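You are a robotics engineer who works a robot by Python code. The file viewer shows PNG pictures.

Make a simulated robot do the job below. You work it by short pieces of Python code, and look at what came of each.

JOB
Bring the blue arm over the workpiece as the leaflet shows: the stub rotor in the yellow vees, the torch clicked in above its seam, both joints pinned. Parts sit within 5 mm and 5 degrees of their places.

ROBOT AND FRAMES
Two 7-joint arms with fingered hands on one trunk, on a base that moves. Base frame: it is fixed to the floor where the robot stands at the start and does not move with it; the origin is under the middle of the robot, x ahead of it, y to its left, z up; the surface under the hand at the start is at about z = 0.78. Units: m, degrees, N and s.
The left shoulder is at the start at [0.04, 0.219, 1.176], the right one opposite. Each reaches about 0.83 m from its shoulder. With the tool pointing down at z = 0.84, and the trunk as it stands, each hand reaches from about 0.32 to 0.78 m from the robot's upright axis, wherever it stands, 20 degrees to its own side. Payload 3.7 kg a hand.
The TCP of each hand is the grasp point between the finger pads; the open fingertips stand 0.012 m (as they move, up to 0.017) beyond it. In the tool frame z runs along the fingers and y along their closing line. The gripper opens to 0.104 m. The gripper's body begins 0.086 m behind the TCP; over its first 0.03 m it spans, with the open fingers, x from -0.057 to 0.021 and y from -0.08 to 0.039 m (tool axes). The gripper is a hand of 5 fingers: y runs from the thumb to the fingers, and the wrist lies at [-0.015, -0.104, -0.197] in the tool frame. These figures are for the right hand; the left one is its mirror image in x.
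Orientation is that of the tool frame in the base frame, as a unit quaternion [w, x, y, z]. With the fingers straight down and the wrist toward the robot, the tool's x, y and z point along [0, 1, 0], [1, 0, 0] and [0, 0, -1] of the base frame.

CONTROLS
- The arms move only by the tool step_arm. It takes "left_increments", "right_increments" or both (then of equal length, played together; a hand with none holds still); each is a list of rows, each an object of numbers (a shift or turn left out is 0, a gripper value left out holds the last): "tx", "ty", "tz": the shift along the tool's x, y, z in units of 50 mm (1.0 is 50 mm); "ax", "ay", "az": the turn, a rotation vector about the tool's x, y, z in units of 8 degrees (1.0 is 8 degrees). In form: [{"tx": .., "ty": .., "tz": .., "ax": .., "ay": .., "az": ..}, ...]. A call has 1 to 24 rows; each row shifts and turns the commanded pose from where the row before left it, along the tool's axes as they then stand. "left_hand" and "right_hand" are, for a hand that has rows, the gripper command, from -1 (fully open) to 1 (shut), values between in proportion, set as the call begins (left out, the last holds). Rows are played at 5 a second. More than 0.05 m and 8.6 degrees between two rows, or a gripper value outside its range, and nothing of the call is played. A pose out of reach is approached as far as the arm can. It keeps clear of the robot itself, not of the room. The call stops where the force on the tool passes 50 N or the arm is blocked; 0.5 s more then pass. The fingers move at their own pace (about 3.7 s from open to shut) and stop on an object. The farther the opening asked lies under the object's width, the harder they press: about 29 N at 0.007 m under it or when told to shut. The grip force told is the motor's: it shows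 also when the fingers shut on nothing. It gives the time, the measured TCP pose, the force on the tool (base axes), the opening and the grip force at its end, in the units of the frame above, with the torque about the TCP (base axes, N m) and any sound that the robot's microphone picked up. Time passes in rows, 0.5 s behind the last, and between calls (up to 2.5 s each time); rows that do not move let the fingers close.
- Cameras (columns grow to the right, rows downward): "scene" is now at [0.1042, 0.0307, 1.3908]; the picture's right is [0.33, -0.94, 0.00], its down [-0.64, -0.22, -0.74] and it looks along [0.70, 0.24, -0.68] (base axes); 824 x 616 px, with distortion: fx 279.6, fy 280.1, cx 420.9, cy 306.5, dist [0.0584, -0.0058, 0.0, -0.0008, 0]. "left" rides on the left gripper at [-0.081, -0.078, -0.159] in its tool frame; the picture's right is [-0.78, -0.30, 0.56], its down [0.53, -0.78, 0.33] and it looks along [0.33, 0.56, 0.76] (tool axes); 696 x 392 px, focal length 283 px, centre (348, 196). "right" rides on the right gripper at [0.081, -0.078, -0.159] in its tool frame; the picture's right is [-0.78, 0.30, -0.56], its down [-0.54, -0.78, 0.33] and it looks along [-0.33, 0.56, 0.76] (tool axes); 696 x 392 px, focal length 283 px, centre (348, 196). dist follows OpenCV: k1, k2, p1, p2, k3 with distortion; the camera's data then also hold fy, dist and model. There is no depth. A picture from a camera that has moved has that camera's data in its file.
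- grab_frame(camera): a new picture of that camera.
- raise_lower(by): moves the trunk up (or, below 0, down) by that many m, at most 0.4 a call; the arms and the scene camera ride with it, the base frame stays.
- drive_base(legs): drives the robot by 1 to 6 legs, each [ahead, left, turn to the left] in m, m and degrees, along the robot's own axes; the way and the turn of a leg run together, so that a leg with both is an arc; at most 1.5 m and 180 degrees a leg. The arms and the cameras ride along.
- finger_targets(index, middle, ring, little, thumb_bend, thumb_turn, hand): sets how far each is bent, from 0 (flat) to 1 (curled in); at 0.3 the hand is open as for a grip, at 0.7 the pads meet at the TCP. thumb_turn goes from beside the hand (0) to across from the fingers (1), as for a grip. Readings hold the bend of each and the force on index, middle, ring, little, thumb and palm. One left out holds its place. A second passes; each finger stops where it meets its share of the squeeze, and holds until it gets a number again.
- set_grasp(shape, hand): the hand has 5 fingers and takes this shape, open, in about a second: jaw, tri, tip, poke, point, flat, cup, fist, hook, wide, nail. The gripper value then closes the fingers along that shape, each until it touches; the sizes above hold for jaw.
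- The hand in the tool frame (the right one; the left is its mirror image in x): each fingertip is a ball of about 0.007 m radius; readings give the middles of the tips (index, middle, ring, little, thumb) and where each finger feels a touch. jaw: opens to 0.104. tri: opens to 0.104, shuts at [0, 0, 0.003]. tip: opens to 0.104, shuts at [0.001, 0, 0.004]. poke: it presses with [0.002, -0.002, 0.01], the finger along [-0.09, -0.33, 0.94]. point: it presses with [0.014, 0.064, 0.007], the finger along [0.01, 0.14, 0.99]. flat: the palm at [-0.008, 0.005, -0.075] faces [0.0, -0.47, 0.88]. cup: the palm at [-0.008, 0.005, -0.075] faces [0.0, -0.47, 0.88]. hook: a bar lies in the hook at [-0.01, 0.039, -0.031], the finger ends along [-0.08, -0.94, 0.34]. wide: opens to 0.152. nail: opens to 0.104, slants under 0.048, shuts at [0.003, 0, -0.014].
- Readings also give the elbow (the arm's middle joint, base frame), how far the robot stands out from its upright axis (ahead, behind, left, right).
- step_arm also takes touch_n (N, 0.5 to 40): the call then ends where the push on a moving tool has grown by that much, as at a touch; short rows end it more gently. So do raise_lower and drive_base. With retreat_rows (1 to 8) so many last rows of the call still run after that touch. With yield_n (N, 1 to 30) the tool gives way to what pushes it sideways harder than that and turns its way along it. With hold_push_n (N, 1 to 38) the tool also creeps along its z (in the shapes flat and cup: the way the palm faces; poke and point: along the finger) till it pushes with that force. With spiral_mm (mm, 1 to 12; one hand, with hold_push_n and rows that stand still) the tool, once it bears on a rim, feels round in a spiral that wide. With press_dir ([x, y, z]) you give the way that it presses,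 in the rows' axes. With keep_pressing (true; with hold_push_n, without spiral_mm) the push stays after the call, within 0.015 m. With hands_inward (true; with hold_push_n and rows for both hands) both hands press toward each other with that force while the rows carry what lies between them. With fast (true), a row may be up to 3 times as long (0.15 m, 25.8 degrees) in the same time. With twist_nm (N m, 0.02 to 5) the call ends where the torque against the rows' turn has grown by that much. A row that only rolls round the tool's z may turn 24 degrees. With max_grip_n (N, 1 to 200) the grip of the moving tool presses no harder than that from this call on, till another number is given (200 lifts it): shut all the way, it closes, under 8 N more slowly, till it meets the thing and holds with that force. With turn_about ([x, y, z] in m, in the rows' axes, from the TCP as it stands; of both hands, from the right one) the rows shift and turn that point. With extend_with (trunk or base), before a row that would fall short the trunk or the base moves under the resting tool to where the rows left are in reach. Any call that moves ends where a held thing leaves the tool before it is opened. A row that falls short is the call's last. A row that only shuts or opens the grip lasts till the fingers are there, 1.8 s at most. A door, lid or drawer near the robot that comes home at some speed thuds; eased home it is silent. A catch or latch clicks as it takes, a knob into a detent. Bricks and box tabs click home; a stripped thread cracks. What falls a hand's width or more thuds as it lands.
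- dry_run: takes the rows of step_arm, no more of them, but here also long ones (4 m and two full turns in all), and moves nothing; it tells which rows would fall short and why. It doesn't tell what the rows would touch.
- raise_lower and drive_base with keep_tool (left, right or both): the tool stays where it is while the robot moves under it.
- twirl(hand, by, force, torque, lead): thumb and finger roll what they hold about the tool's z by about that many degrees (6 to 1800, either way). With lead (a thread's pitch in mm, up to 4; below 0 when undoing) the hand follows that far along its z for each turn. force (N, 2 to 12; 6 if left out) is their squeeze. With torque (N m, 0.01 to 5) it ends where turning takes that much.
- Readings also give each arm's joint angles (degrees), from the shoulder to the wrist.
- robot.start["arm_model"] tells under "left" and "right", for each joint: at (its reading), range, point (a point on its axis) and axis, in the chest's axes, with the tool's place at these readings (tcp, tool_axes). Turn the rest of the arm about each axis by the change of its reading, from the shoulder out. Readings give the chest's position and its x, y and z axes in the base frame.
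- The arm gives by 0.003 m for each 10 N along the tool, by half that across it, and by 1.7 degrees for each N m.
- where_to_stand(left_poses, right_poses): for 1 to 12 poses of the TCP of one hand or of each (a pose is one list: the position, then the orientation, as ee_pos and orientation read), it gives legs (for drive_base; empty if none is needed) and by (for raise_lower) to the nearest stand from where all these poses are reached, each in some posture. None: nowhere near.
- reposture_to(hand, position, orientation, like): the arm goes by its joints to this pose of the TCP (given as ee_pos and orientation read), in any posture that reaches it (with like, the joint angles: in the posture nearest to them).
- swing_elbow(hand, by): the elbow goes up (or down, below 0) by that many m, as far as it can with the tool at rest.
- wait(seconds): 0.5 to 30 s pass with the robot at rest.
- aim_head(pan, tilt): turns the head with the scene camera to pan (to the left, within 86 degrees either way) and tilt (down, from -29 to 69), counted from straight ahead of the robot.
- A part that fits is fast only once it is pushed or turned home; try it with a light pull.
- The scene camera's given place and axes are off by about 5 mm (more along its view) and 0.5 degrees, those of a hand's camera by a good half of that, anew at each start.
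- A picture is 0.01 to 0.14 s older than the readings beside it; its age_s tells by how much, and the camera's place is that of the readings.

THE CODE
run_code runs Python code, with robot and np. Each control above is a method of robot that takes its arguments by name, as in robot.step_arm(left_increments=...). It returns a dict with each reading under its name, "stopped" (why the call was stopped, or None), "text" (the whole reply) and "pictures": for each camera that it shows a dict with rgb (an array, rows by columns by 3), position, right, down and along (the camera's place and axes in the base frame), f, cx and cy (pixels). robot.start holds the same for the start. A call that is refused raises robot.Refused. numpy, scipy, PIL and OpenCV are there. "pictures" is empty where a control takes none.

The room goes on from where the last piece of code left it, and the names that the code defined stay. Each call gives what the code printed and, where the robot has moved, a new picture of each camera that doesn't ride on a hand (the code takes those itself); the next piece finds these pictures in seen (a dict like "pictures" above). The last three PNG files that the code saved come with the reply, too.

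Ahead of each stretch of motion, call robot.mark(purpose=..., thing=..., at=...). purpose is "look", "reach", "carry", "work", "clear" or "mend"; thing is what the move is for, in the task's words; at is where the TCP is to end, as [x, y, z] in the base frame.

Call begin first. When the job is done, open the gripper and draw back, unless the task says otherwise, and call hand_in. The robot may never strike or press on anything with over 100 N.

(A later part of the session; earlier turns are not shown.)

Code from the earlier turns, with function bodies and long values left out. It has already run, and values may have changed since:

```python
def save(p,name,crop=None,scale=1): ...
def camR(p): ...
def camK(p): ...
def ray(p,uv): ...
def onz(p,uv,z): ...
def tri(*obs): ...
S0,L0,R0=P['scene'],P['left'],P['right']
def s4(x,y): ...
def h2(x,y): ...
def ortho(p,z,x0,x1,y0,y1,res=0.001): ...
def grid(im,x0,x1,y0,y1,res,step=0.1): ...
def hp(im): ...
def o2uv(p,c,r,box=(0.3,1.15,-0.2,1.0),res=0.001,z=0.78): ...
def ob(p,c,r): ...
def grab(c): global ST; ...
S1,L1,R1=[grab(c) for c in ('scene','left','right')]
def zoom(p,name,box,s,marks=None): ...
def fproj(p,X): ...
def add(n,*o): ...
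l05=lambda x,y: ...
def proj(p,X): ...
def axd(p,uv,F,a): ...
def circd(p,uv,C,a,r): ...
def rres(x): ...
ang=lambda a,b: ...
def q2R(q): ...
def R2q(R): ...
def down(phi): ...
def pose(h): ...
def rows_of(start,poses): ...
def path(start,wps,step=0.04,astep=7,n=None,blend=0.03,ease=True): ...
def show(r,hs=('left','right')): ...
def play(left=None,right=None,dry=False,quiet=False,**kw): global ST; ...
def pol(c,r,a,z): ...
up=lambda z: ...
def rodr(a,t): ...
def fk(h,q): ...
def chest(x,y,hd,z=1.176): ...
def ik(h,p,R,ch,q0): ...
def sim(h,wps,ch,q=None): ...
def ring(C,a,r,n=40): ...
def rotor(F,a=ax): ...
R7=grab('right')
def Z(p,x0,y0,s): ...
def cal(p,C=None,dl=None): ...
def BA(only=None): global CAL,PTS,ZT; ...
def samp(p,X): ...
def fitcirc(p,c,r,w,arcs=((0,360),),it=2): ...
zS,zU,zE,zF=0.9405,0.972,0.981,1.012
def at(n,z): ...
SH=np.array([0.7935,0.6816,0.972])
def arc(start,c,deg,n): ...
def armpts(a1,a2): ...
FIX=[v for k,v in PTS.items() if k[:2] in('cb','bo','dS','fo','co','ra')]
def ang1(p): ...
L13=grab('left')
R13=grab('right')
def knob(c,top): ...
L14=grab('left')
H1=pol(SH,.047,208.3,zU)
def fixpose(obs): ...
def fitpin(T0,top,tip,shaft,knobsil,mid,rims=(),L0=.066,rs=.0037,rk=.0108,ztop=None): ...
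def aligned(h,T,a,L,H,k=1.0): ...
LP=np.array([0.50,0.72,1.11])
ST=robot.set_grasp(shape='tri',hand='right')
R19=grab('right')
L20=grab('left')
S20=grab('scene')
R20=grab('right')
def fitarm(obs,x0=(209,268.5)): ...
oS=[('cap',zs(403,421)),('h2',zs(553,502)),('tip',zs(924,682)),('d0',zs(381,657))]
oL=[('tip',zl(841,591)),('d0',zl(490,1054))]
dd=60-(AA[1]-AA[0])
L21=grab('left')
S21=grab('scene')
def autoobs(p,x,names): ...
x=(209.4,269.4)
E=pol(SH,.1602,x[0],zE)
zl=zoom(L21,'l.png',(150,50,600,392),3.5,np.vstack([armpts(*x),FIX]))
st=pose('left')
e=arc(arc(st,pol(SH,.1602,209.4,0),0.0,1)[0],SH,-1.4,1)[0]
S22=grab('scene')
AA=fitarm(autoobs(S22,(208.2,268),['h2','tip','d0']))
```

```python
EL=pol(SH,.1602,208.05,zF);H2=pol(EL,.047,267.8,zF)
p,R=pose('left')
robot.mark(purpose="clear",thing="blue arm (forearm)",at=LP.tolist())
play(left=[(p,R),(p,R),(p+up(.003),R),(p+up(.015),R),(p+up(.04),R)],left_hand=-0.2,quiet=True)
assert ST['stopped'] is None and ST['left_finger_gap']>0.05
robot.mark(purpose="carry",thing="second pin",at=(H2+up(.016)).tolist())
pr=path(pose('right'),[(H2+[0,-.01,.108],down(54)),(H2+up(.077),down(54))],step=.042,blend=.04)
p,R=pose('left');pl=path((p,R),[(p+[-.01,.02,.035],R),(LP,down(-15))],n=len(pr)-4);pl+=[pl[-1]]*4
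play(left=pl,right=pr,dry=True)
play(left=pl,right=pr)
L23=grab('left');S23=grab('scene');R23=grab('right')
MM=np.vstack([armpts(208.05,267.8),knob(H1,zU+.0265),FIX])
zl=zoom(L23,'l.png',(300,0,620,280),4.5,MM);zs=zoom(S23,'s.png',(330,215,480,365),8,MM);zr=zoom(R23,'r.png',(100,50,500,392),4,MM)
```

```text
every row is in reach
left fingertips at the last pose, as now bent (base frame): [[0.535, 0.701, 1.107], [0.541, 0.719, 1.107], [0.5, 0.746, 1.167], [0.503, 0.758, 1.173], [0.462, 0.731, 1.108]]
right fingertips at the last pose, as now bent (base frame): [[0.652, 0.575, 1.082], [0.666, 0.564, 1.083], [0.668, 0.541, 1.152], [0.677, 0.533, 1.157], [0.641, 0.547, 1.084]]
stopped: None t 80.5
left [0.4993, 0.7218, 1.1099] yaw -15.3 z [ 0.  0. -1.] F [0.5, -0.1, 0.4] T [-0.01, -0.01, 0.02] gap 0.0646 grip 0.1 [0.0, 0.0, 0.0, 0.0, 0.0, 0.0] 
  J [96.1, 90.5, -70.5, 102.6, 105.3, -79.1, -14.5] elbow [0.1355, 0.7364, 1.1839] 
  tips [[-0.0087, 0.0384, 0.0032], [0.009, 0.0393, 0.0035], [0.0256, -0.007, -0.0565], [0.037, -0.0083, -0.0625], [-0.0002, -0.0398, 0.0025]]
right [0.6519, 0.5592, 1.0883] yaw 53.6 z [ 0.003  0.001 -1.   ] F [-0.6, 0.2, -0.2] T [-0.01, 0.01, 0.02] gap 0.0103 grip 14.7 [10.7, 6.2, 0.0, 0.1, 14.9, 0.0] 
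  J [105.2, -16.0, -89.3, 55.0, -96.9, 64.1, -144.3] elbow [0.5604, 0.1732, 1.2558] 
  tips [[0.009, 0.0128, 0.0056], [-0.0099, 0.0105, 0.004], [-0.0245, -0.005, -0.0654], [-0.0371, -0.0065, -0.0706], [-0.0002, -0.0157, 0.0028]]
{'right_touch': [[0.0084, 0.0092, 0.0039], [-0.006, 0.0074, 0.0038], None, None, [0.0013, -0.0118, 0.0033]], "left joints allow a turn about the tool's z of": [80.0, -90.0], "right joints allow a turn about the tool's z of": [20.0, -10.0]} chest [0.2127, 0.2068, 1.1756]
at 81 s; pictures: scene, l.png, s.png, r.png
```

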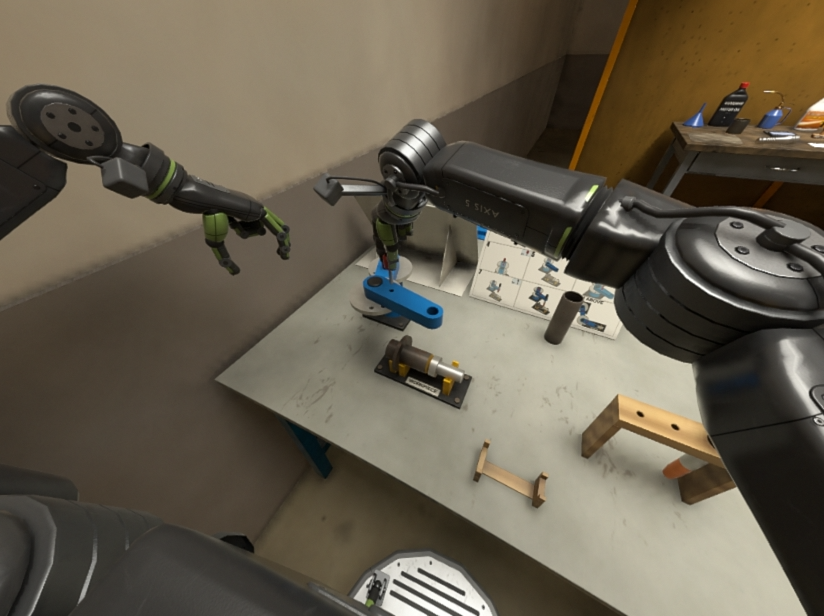

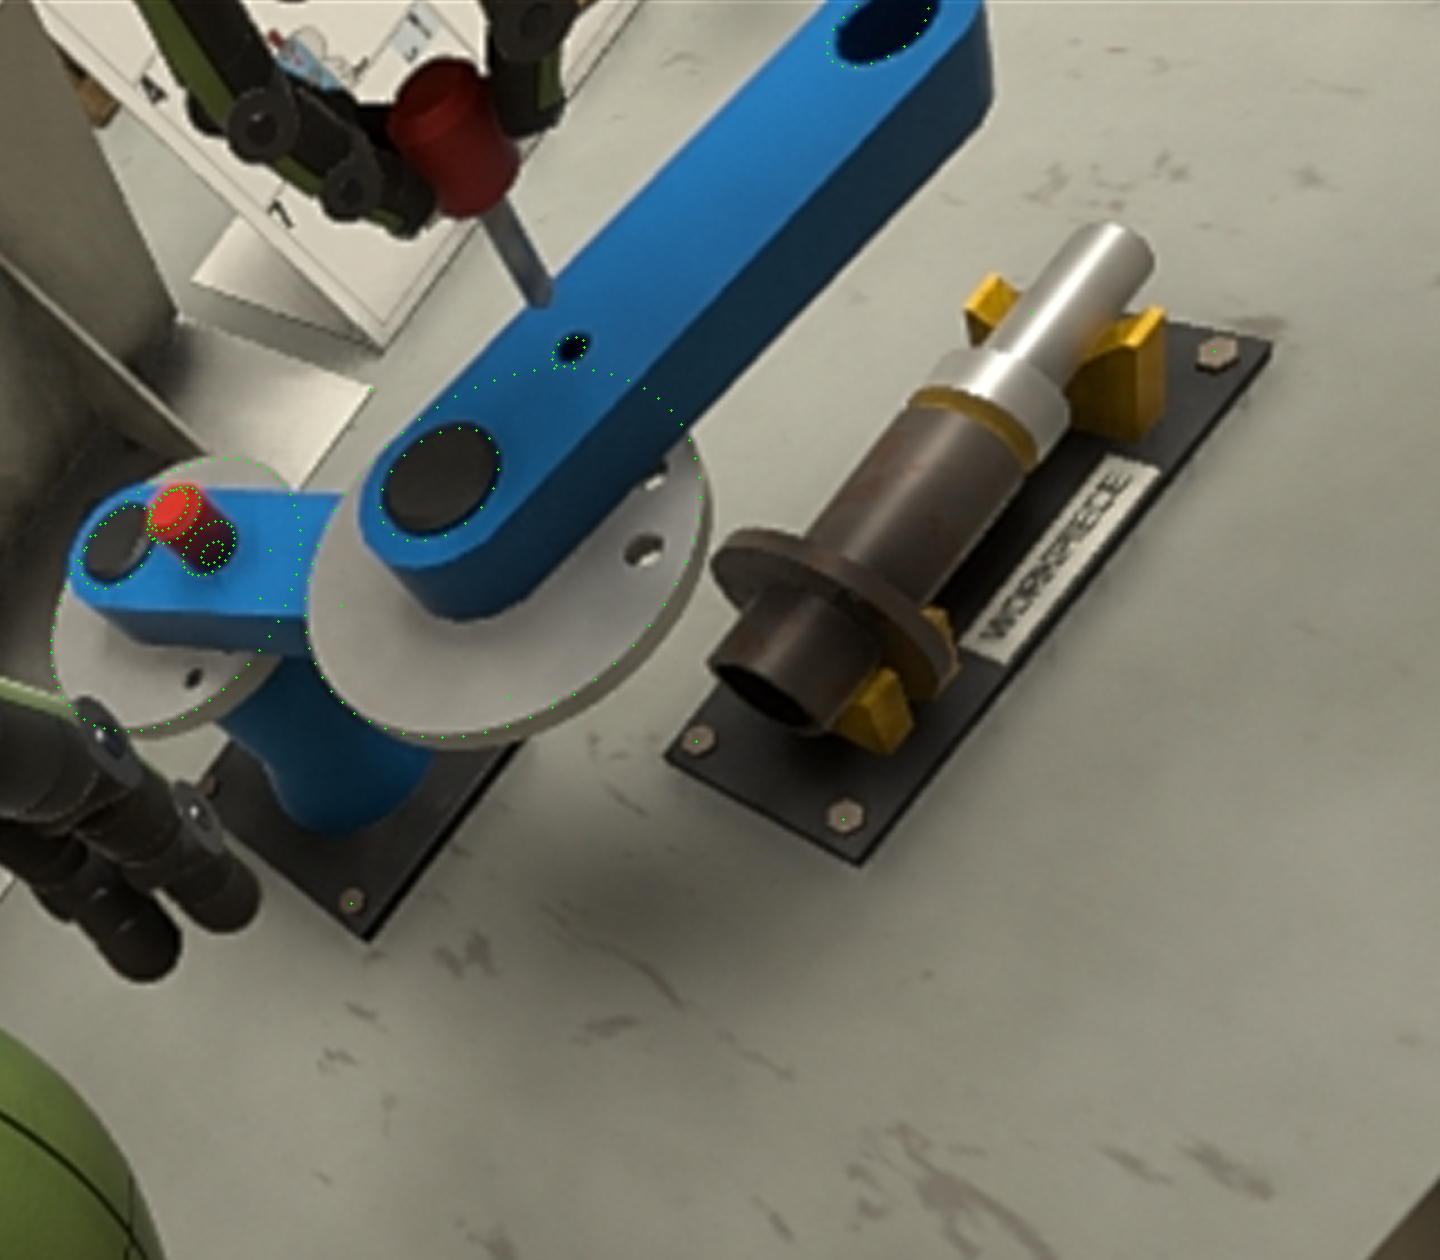

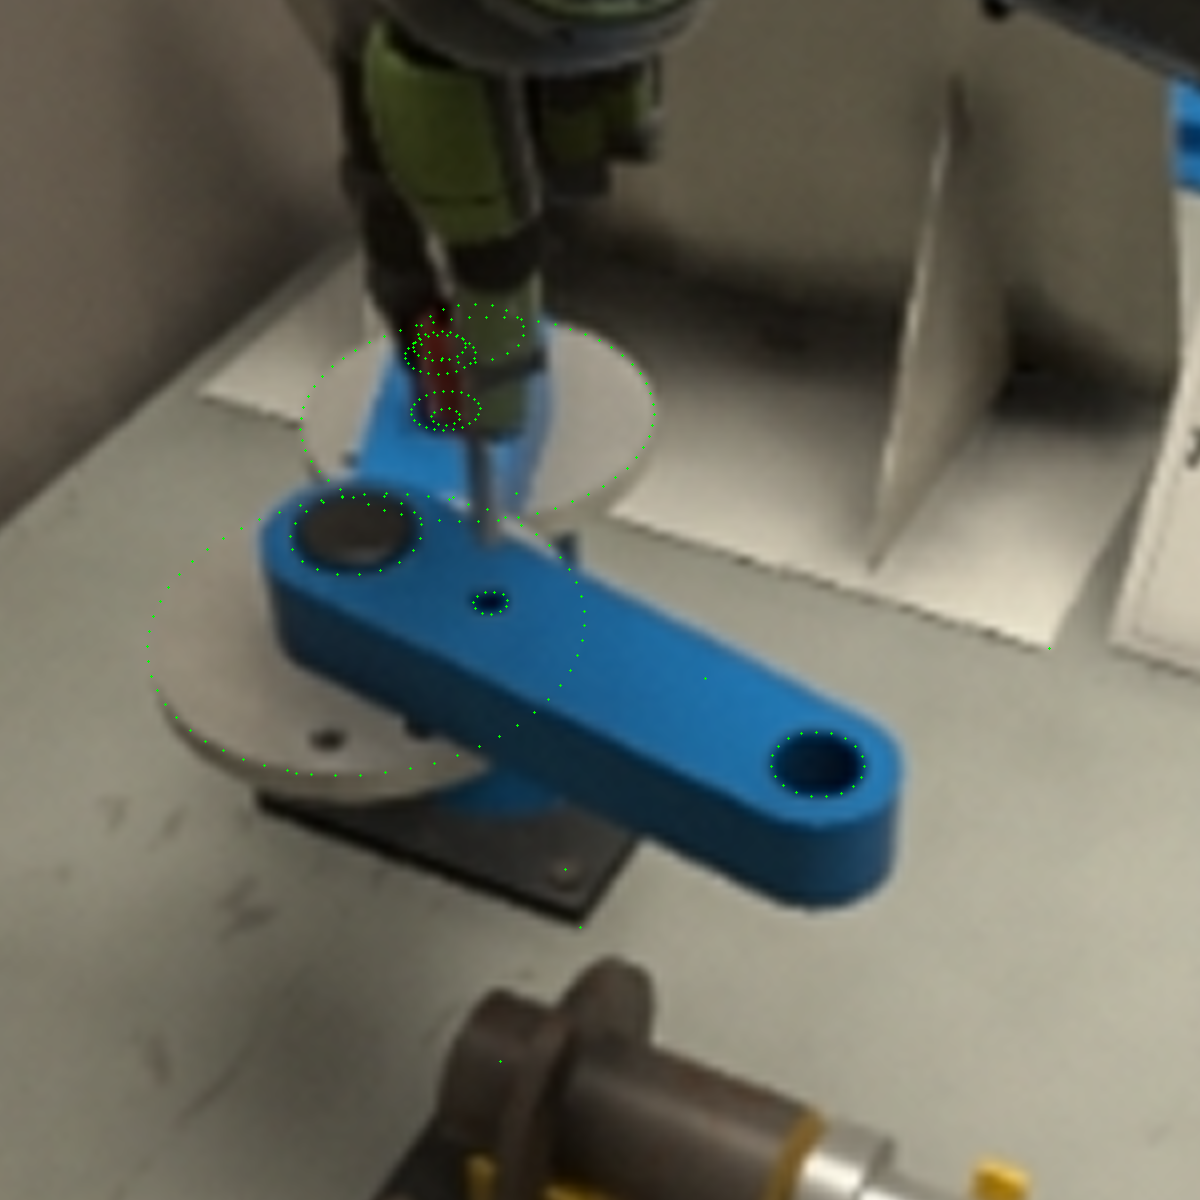

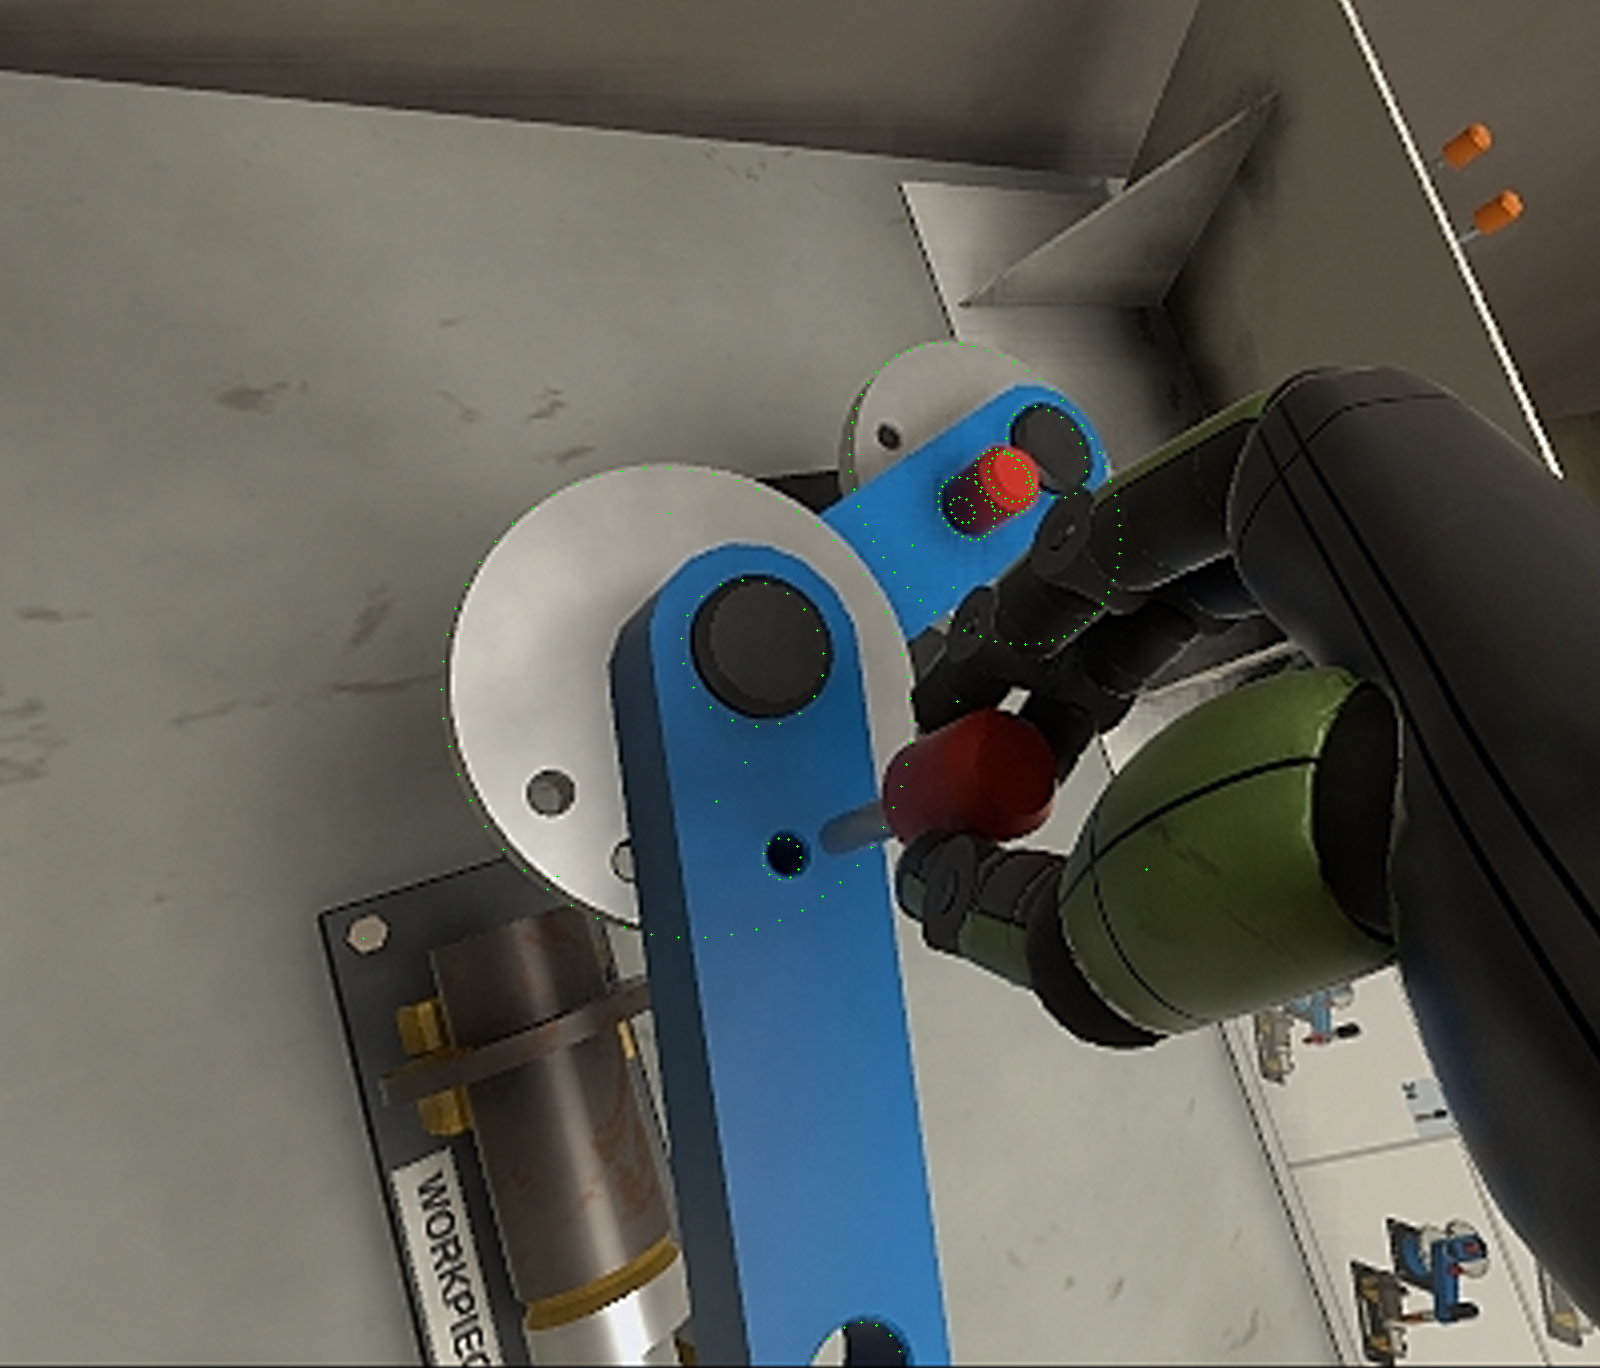

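```python
capE=pol(EL,0,0,1.015);d0=pol(EL,.047,208.05,zE)
fixpose([(H2,zl(573,347)),(H2,zl(573,347)),(capE,zl(441,476)),(d0,zl(643,550))])
fixpose([(H2,zs(490,602)),(capE,zs(356,528)),(d0,zs(327,740))])
fixpose([(H2,zr(787,853)),(H2,zr(787,853)),(capE,zr(765,645)),(d0,zr(551,792))])
p,R=pose('right')
T,a,L=fitpin(p+up(.01),[zr(1014,775),zl(432,92)],[zr(836,835),zl(540,294),zs(488,540)],[zr(875,803),zr(840,817),zr(880,838),zr(845,852),zl(483,220),zl(510,205),zl(520,282),zl(545,270)],[zr(930,735),zr(980,712),zl(408,162),zl(500,118)],[zs(481,450),zs(486,510)],L0=.068,ztop=p[2]+.01)
p2,R2_,hgt=aligned('right',T,a,L,H2,0.8);print(p2-p,hgt,H2)
assert np.linalg.norm(p2-p)<.006 and .012<hgt<.028
pp=[(p+(p2-p)*.7-up(.004),R2_),(p2-up(.010),R2_),(p2-up(hgt-.003),R2_),(p2-up(hgt+.001),R2_),(p2-up(hgt+.005),R2_),(p2-up(hgt+.015),R2_),(p2-up(hgt+.025),R2_)]+[(p2-up(hgt+z),R2_) for z in(.030,.034,.038,.041,.043,.045)]
robot.mark(purpose="work",thing="second pin",at=(p2-up(hgt+.041)).tolist())
play(right=pp,touch_n=5)
L24=grab('left');S24=grab('scene');R24=grab('right')
MM=np.vstack([armpts(208.05,267.8),knob(H1,zU+.0265),knob(H2,zF+.0265),FIX])
zl=zoom(L24,'l.png',(300,0,620,280),4.5,MM);zr=zoom(R24,'r.png',(100,50,500,392),4,MM)
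```

```text
left [ 0.04 -0.01  0.12] [0.1 0.8 0.2] [-0.   0.1 -0.   0.1 -0.4  0.   0.4 -0.2]
scene [-0.02 -0.02  0.01] [ 0.1 -0.  -0. ] [-0.1  0.1 -0.2 -0.   0.3 -0.1]
right [-0.09  0.11  0.06] [-1.  -0.5 -0.1] [ 0.1 -0.   0.1 -0.  -0.1 -0.1 -0.1  0.2]
top [0.6526 0.5598 1.0955] tilt deg [-0.7035 -0.3492] tip [0.6519 0.5594 1.0323] [0.0632 0.0034 0.011 ] [-0.4 -0.6 -0.5 -0.  -0.1  0.2  0.1 -0.1 -0.  -0.1  0.2  0.  -0.3  0.4
 -0.1  0.  -0.4  0.   0.3  0.4 -0.1 -0.9 -0.1 -0.1 -0.1  0.1 -0.1 -0.6]
[-0.0021 -0.0004 -0.    ] 0.020307940895532006 [0.6503 0.5593 1.012 ]
stopped: stopped in row 13 (right hand): the force on the tool changed by as much as was asked; the commanded pose now lies on the row's line, as far along as the tool got t 84.1
right [0.6499, 0.5592, 1.029] yaw 53.6 z [ 0.009  0.003 -1.   ] F [1.0, 0.2, 1.5] T [0.0, -0.03, -0.02] gap 0.0112 grip 14.4 [12.2, 8.4, 0.0, 0.0, 14.6, 0.0] 
  J [100.3, -15.0, -94.1, 59.6, -101.8, 59.1, -139.0] elbow [0.5669, 0.1699, 1.2289] 
  tips [[0.0093, 0.0138, 0.0038], [-0.0093, 0.0113, 0.0033], [-0.0245, -0.005, -0.0654], [-0.0371, -0.0065, -0.0706], [0.0016, -0.0162, 0.0038]]
{'right_touch': [[0.0068, 0.0086, 0.0039], [-0.0048, 0.0082, 0.0064], None, None, [0.0011, -0.0111, 0.0027]], "right joints allow a turn about the tool's z of": [30.0, -20.0], 'stopped in row 13 (right hand)': "the force on the tool changed by as much as was asked; the commanded pose now lies on the row's line, as far along as the tool got"} chest [0.2126, 0.2065, 1.1756]
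at 84 s; pictures: scene, l.png, r.png
```

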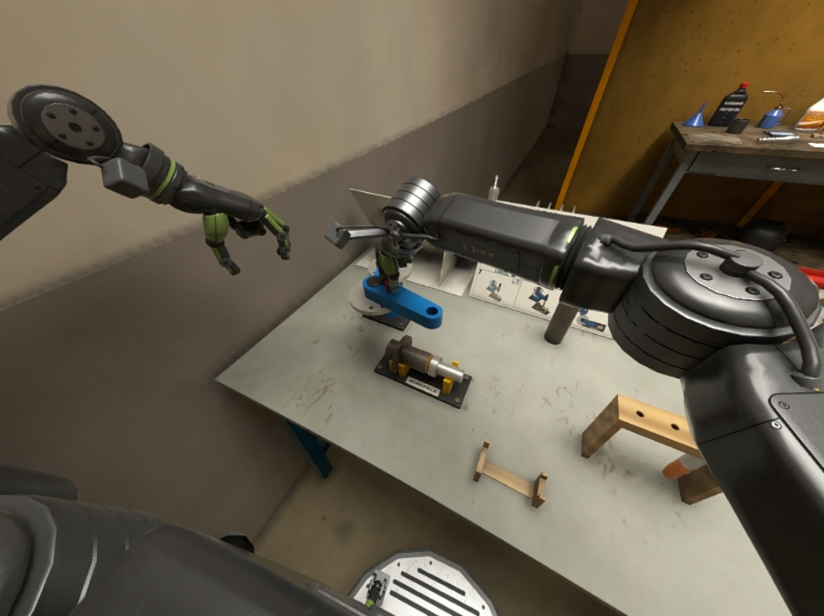

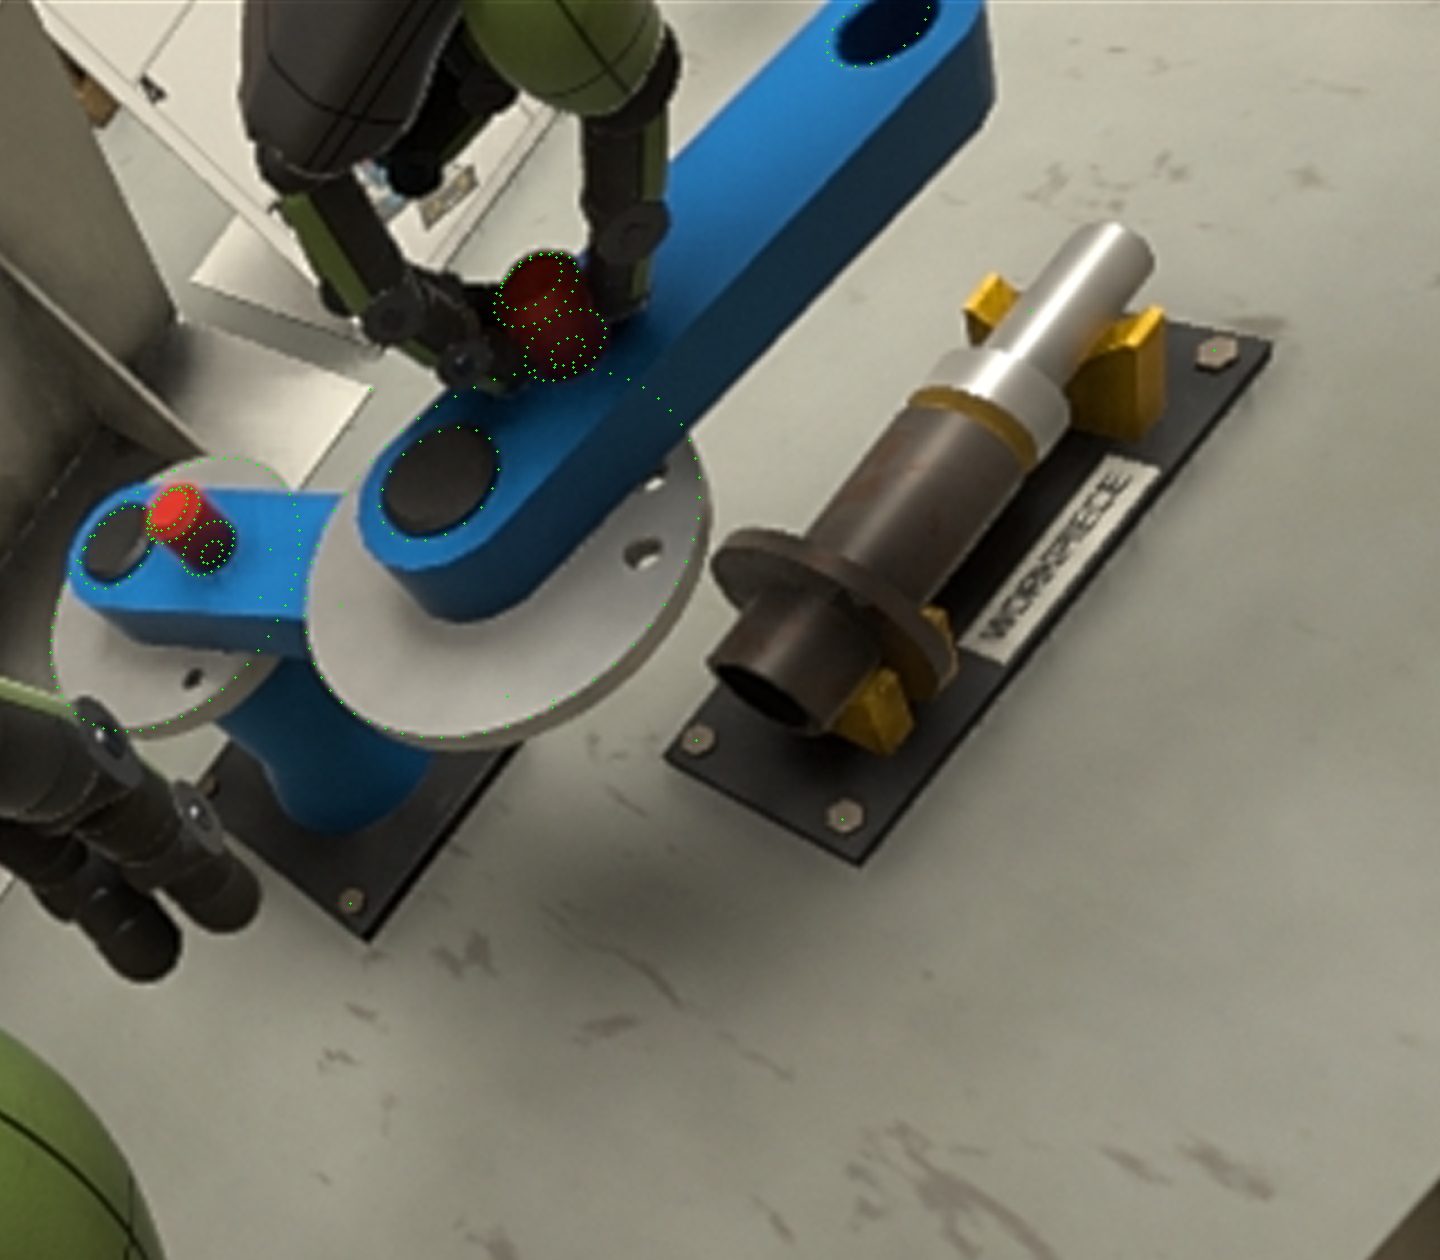

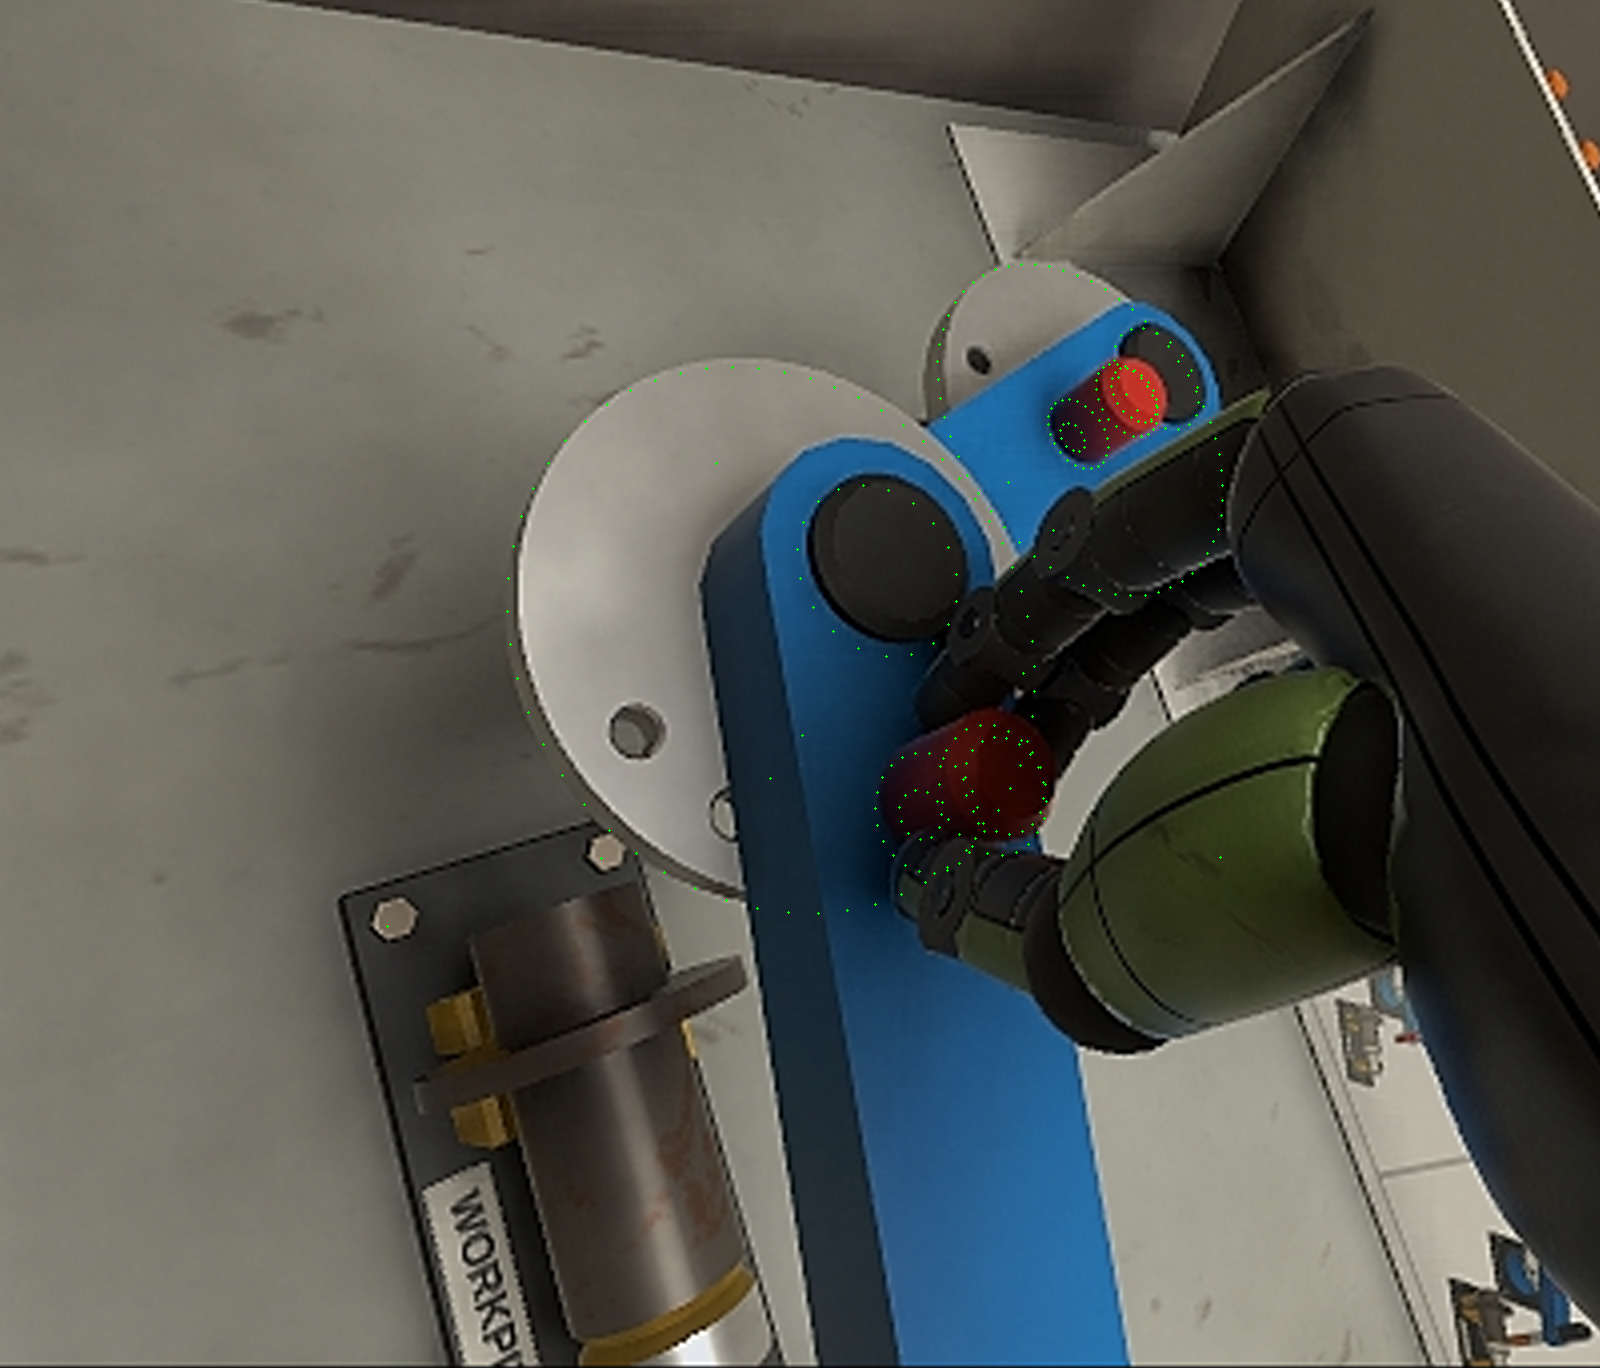

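```python
tt=tri((cal(L13),(200+972/4,50+305/4)),(cal(R13),(621/4,716/4)),(cal(R20),(200+631/5,150+846/5)),(cal(R7),(466/3,538/3)));print(tt)
print('tip',tri((cal(S1),(420+1208/6,340+510/6)),(cal(L14),(250+1440/6,150+325/6)),(cal(R19),(200+450/5,150+850/5)),(cal(S0),s4(1426,738))))
TG=np.array([tt[0][0],tt[0][1],0.986]);TH=pol(EL,.1502,268,zF)
p,R=pose('right')
play(right=[(p+up(.05),R),(TG+up(.09),down(15)),(TG,down(15)),(TG+up(.14),down(15)),(TG+[0,.1,.235],down(20)),(TH+up(.21),down(38)),(TH+up(.12),down(38)),(TH+up(.04),down(38))],dry=True)
robot.mark(purpose="clear",thing="second pin",at=(p+up(.04)).tolist())
play(right=[(p,R),(p+up(.002),R),(p+up(.012),R),(p+up(.035),R)],right_hand=0.2,quiet=True)
assert ST['stopped'] is None and ST['right_finger_gap']>0.03
robot.mark(purpose="reach",thing="torch",at=TG.tolist())
p,R=pose('right')
pr=path((p,R),[(p+[0,-.025,.02],down(52)),(TG+[0,.005,.095],down(15)),(TG+up(.055),down(15))],step=.044,blend=.035)
play(right=pr,right_hand=-0.15)
R25=grab('right');S25=grab('scene');L25=grab('left')
MT=np.vstack([ring([TG[0],TG[1],z],[0,0,1],r) for z,r in((tt[0][2],.0135),(.997,.0165),(.94,.0165))])
zr=zoom(R25,'r.png',(150,150,480,392),4,MT);zs=zoom(S25,'s.png',(330,235,480,415),7,MM)
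```

```text
(array([ 0.7077, -0.013 ,  1.0031]), [0.0005, 0.0001, 0.0001, 0.0005])
tip (array([ 0.7061, -0.0134,  0.8086]), [0.0014, 0.0007, 0.0021, 0.002])
every row is in reach
right fingertips at the last pose, as now bent (base frame): [[0.651, 0.471, 1.048], [0.661, 0.456, 1.048], [0.658, 0.433, 1.117], [0.665, 0.423, 1.122], [0.634, 0.447, 1.049]]
stopped: None t 90.6
right [0.7085, -0.0115, 1.0381] yaw 15.1 z [ 0.001  0.004 -1.   ] F [-0.2, 0.0, 0.1] T [0.01, -0.01, 0.01] gap 0.0574 grip 0.0 [0.0, 0.0, 0.0, 0.0, 0.0, 0.1] 
  J [107.0, 82.0, -95.5, 124.7, -106.8, 70.3, -135.3] elbow [0.436, -0.2869, 1.1911] 
  tips [[0.0093, 0.0368, 0.0042], [-0.0078, 0.0375, 0.0037], [-0.0257, -0.0075, -0.0555], [-0.0365, -0.0073, -0.062], [-0.0003, -0.0385, 0.0039]]
{"right joints allow a turn about the tool's z of": [320.0, -20.0]} chest [0.2117, 0.2043, 1.1751]
at 91 s; pictures: scene, r.png, s.png
```

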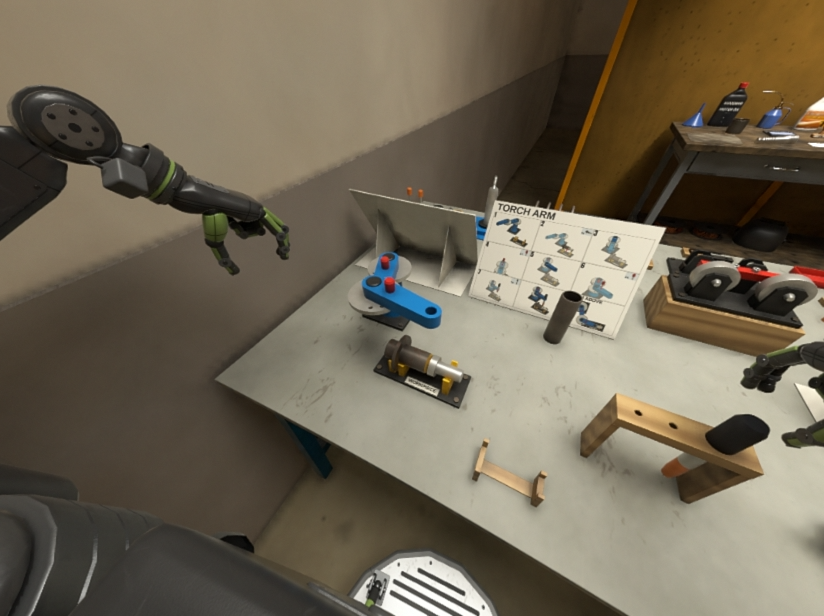

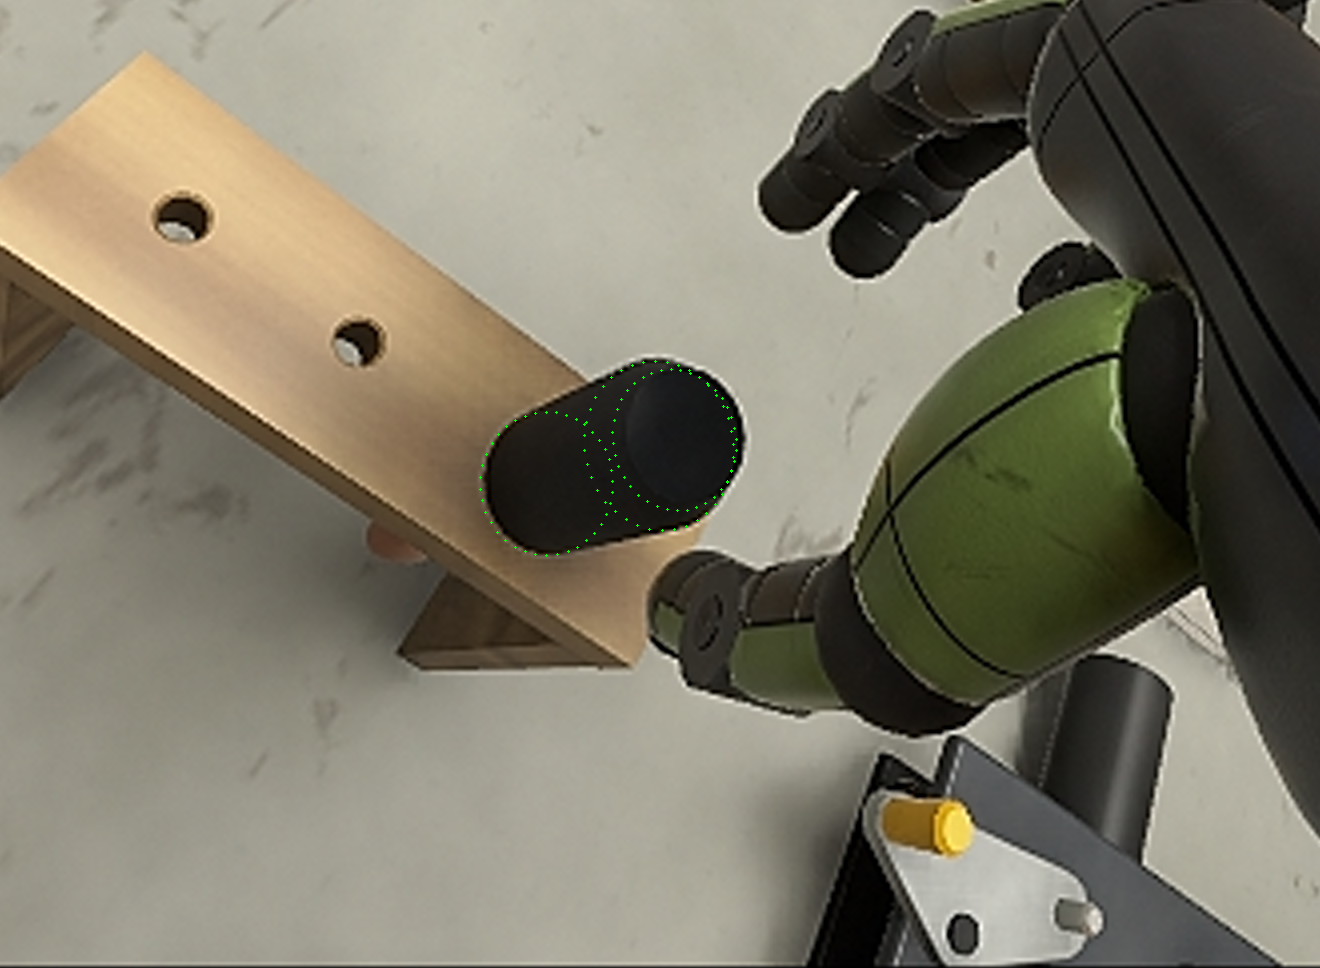

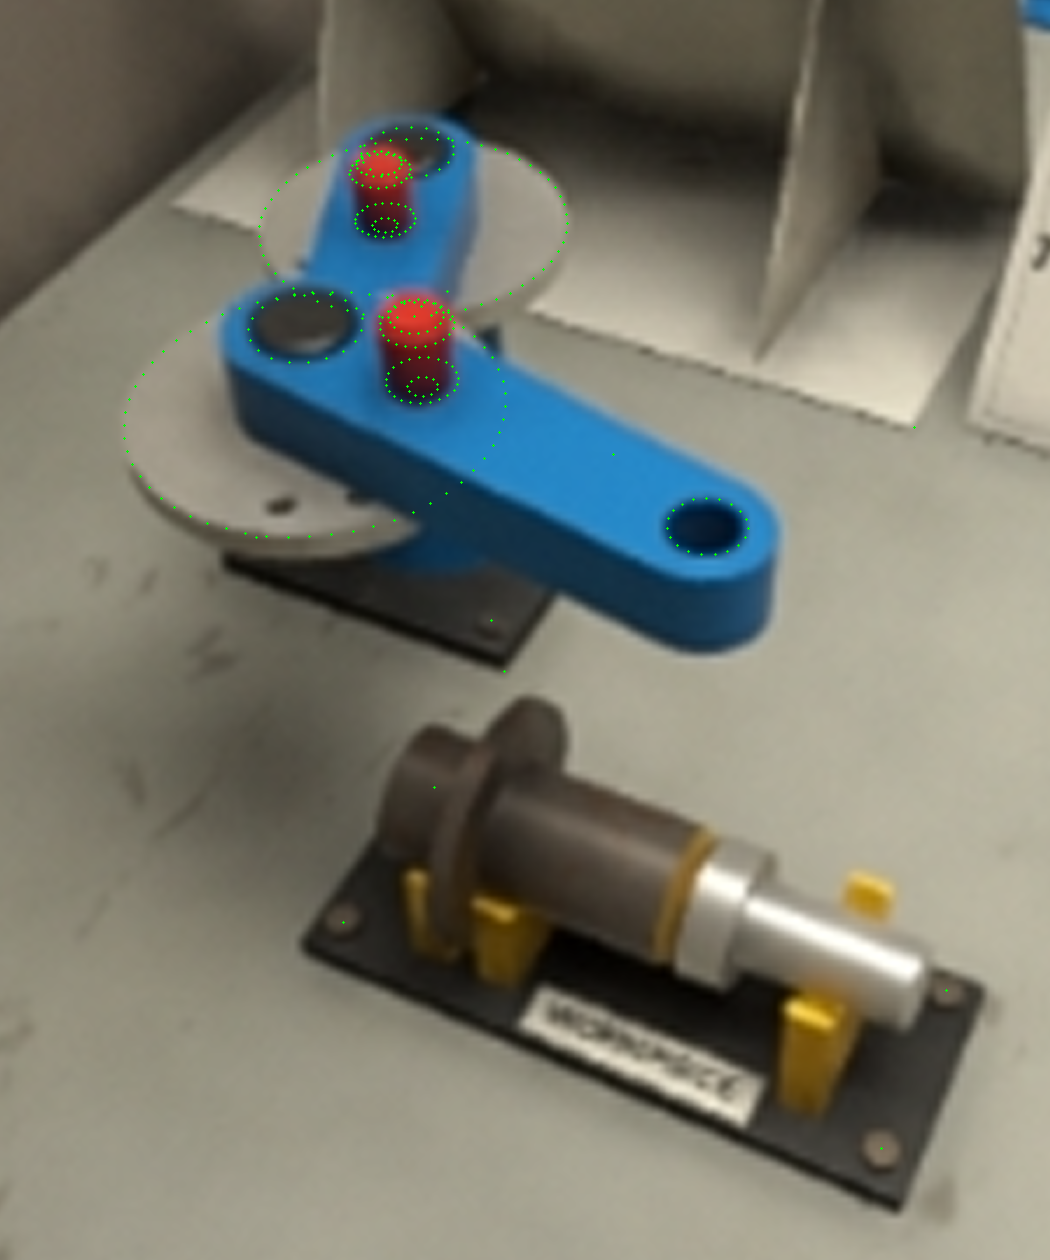

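```python
TG=np.array([0.7082,-0.0131,0.984])
play(right=path(pose('right'),[(TG+up(.03),down(15)),(TG,down(15))],step=0.022),right_hand=0.05,quiet=True)
assert ST['stopped'] is None and max(ST['right_finger forces'])<1.5
play(right=[pose('right')]*4,right_hand=1.0,max_grip_n=200)
R26=grab('right');S26=grab('scene')
zr=zoom(R26,'r.png',(150,150,480,392),4,MT);zs=zoom(S26,'s.png',(640,350,824,520),6,MT)
```

```text
stopped: None t 94.3
right [0.708, -0.0153, 0.9849] yaw 15.1 z [ 0.005 -0.004 -1.   ] F [-0.4, -1.2, 0.2] T [0.01, -0.01, -0.03] gap 0.0236 grip 19.9 [10.4, 8.1, 0.1, 0.0, 19.5, 0.0] 
  J [99.9, 83.3, -99.1, 126.1, -115.5, 63.1, -132.0] elbow [0.4322, -0.2899, 1.1821] 
  tips [[0.0105, 0.0188, 0.0037], [-0.01, 0.0159, 0.0028], [-0.0249, -0.0062, -0.0638], [-0.0373, -0.0058, -0.0701], [0.0004, -0.0217, 0.0028]]
{'left_mean force': [0.03, -0.11, -0.19], 'right_mean force': [-0.32, -0.3, 0.22], 'right_touch': [[0.0077, 0.0148, 0.004], [-0.0065, 0.0135, 0.0042], None, None, [0.0013, -0.0185, 0.0024]], "right joints allow a turn about the tool's z of": [320.0, -20.0]} chest [0.2115, 0.204, 1.1751]
at 94 s; pictures: scene, r.png, s.png
```

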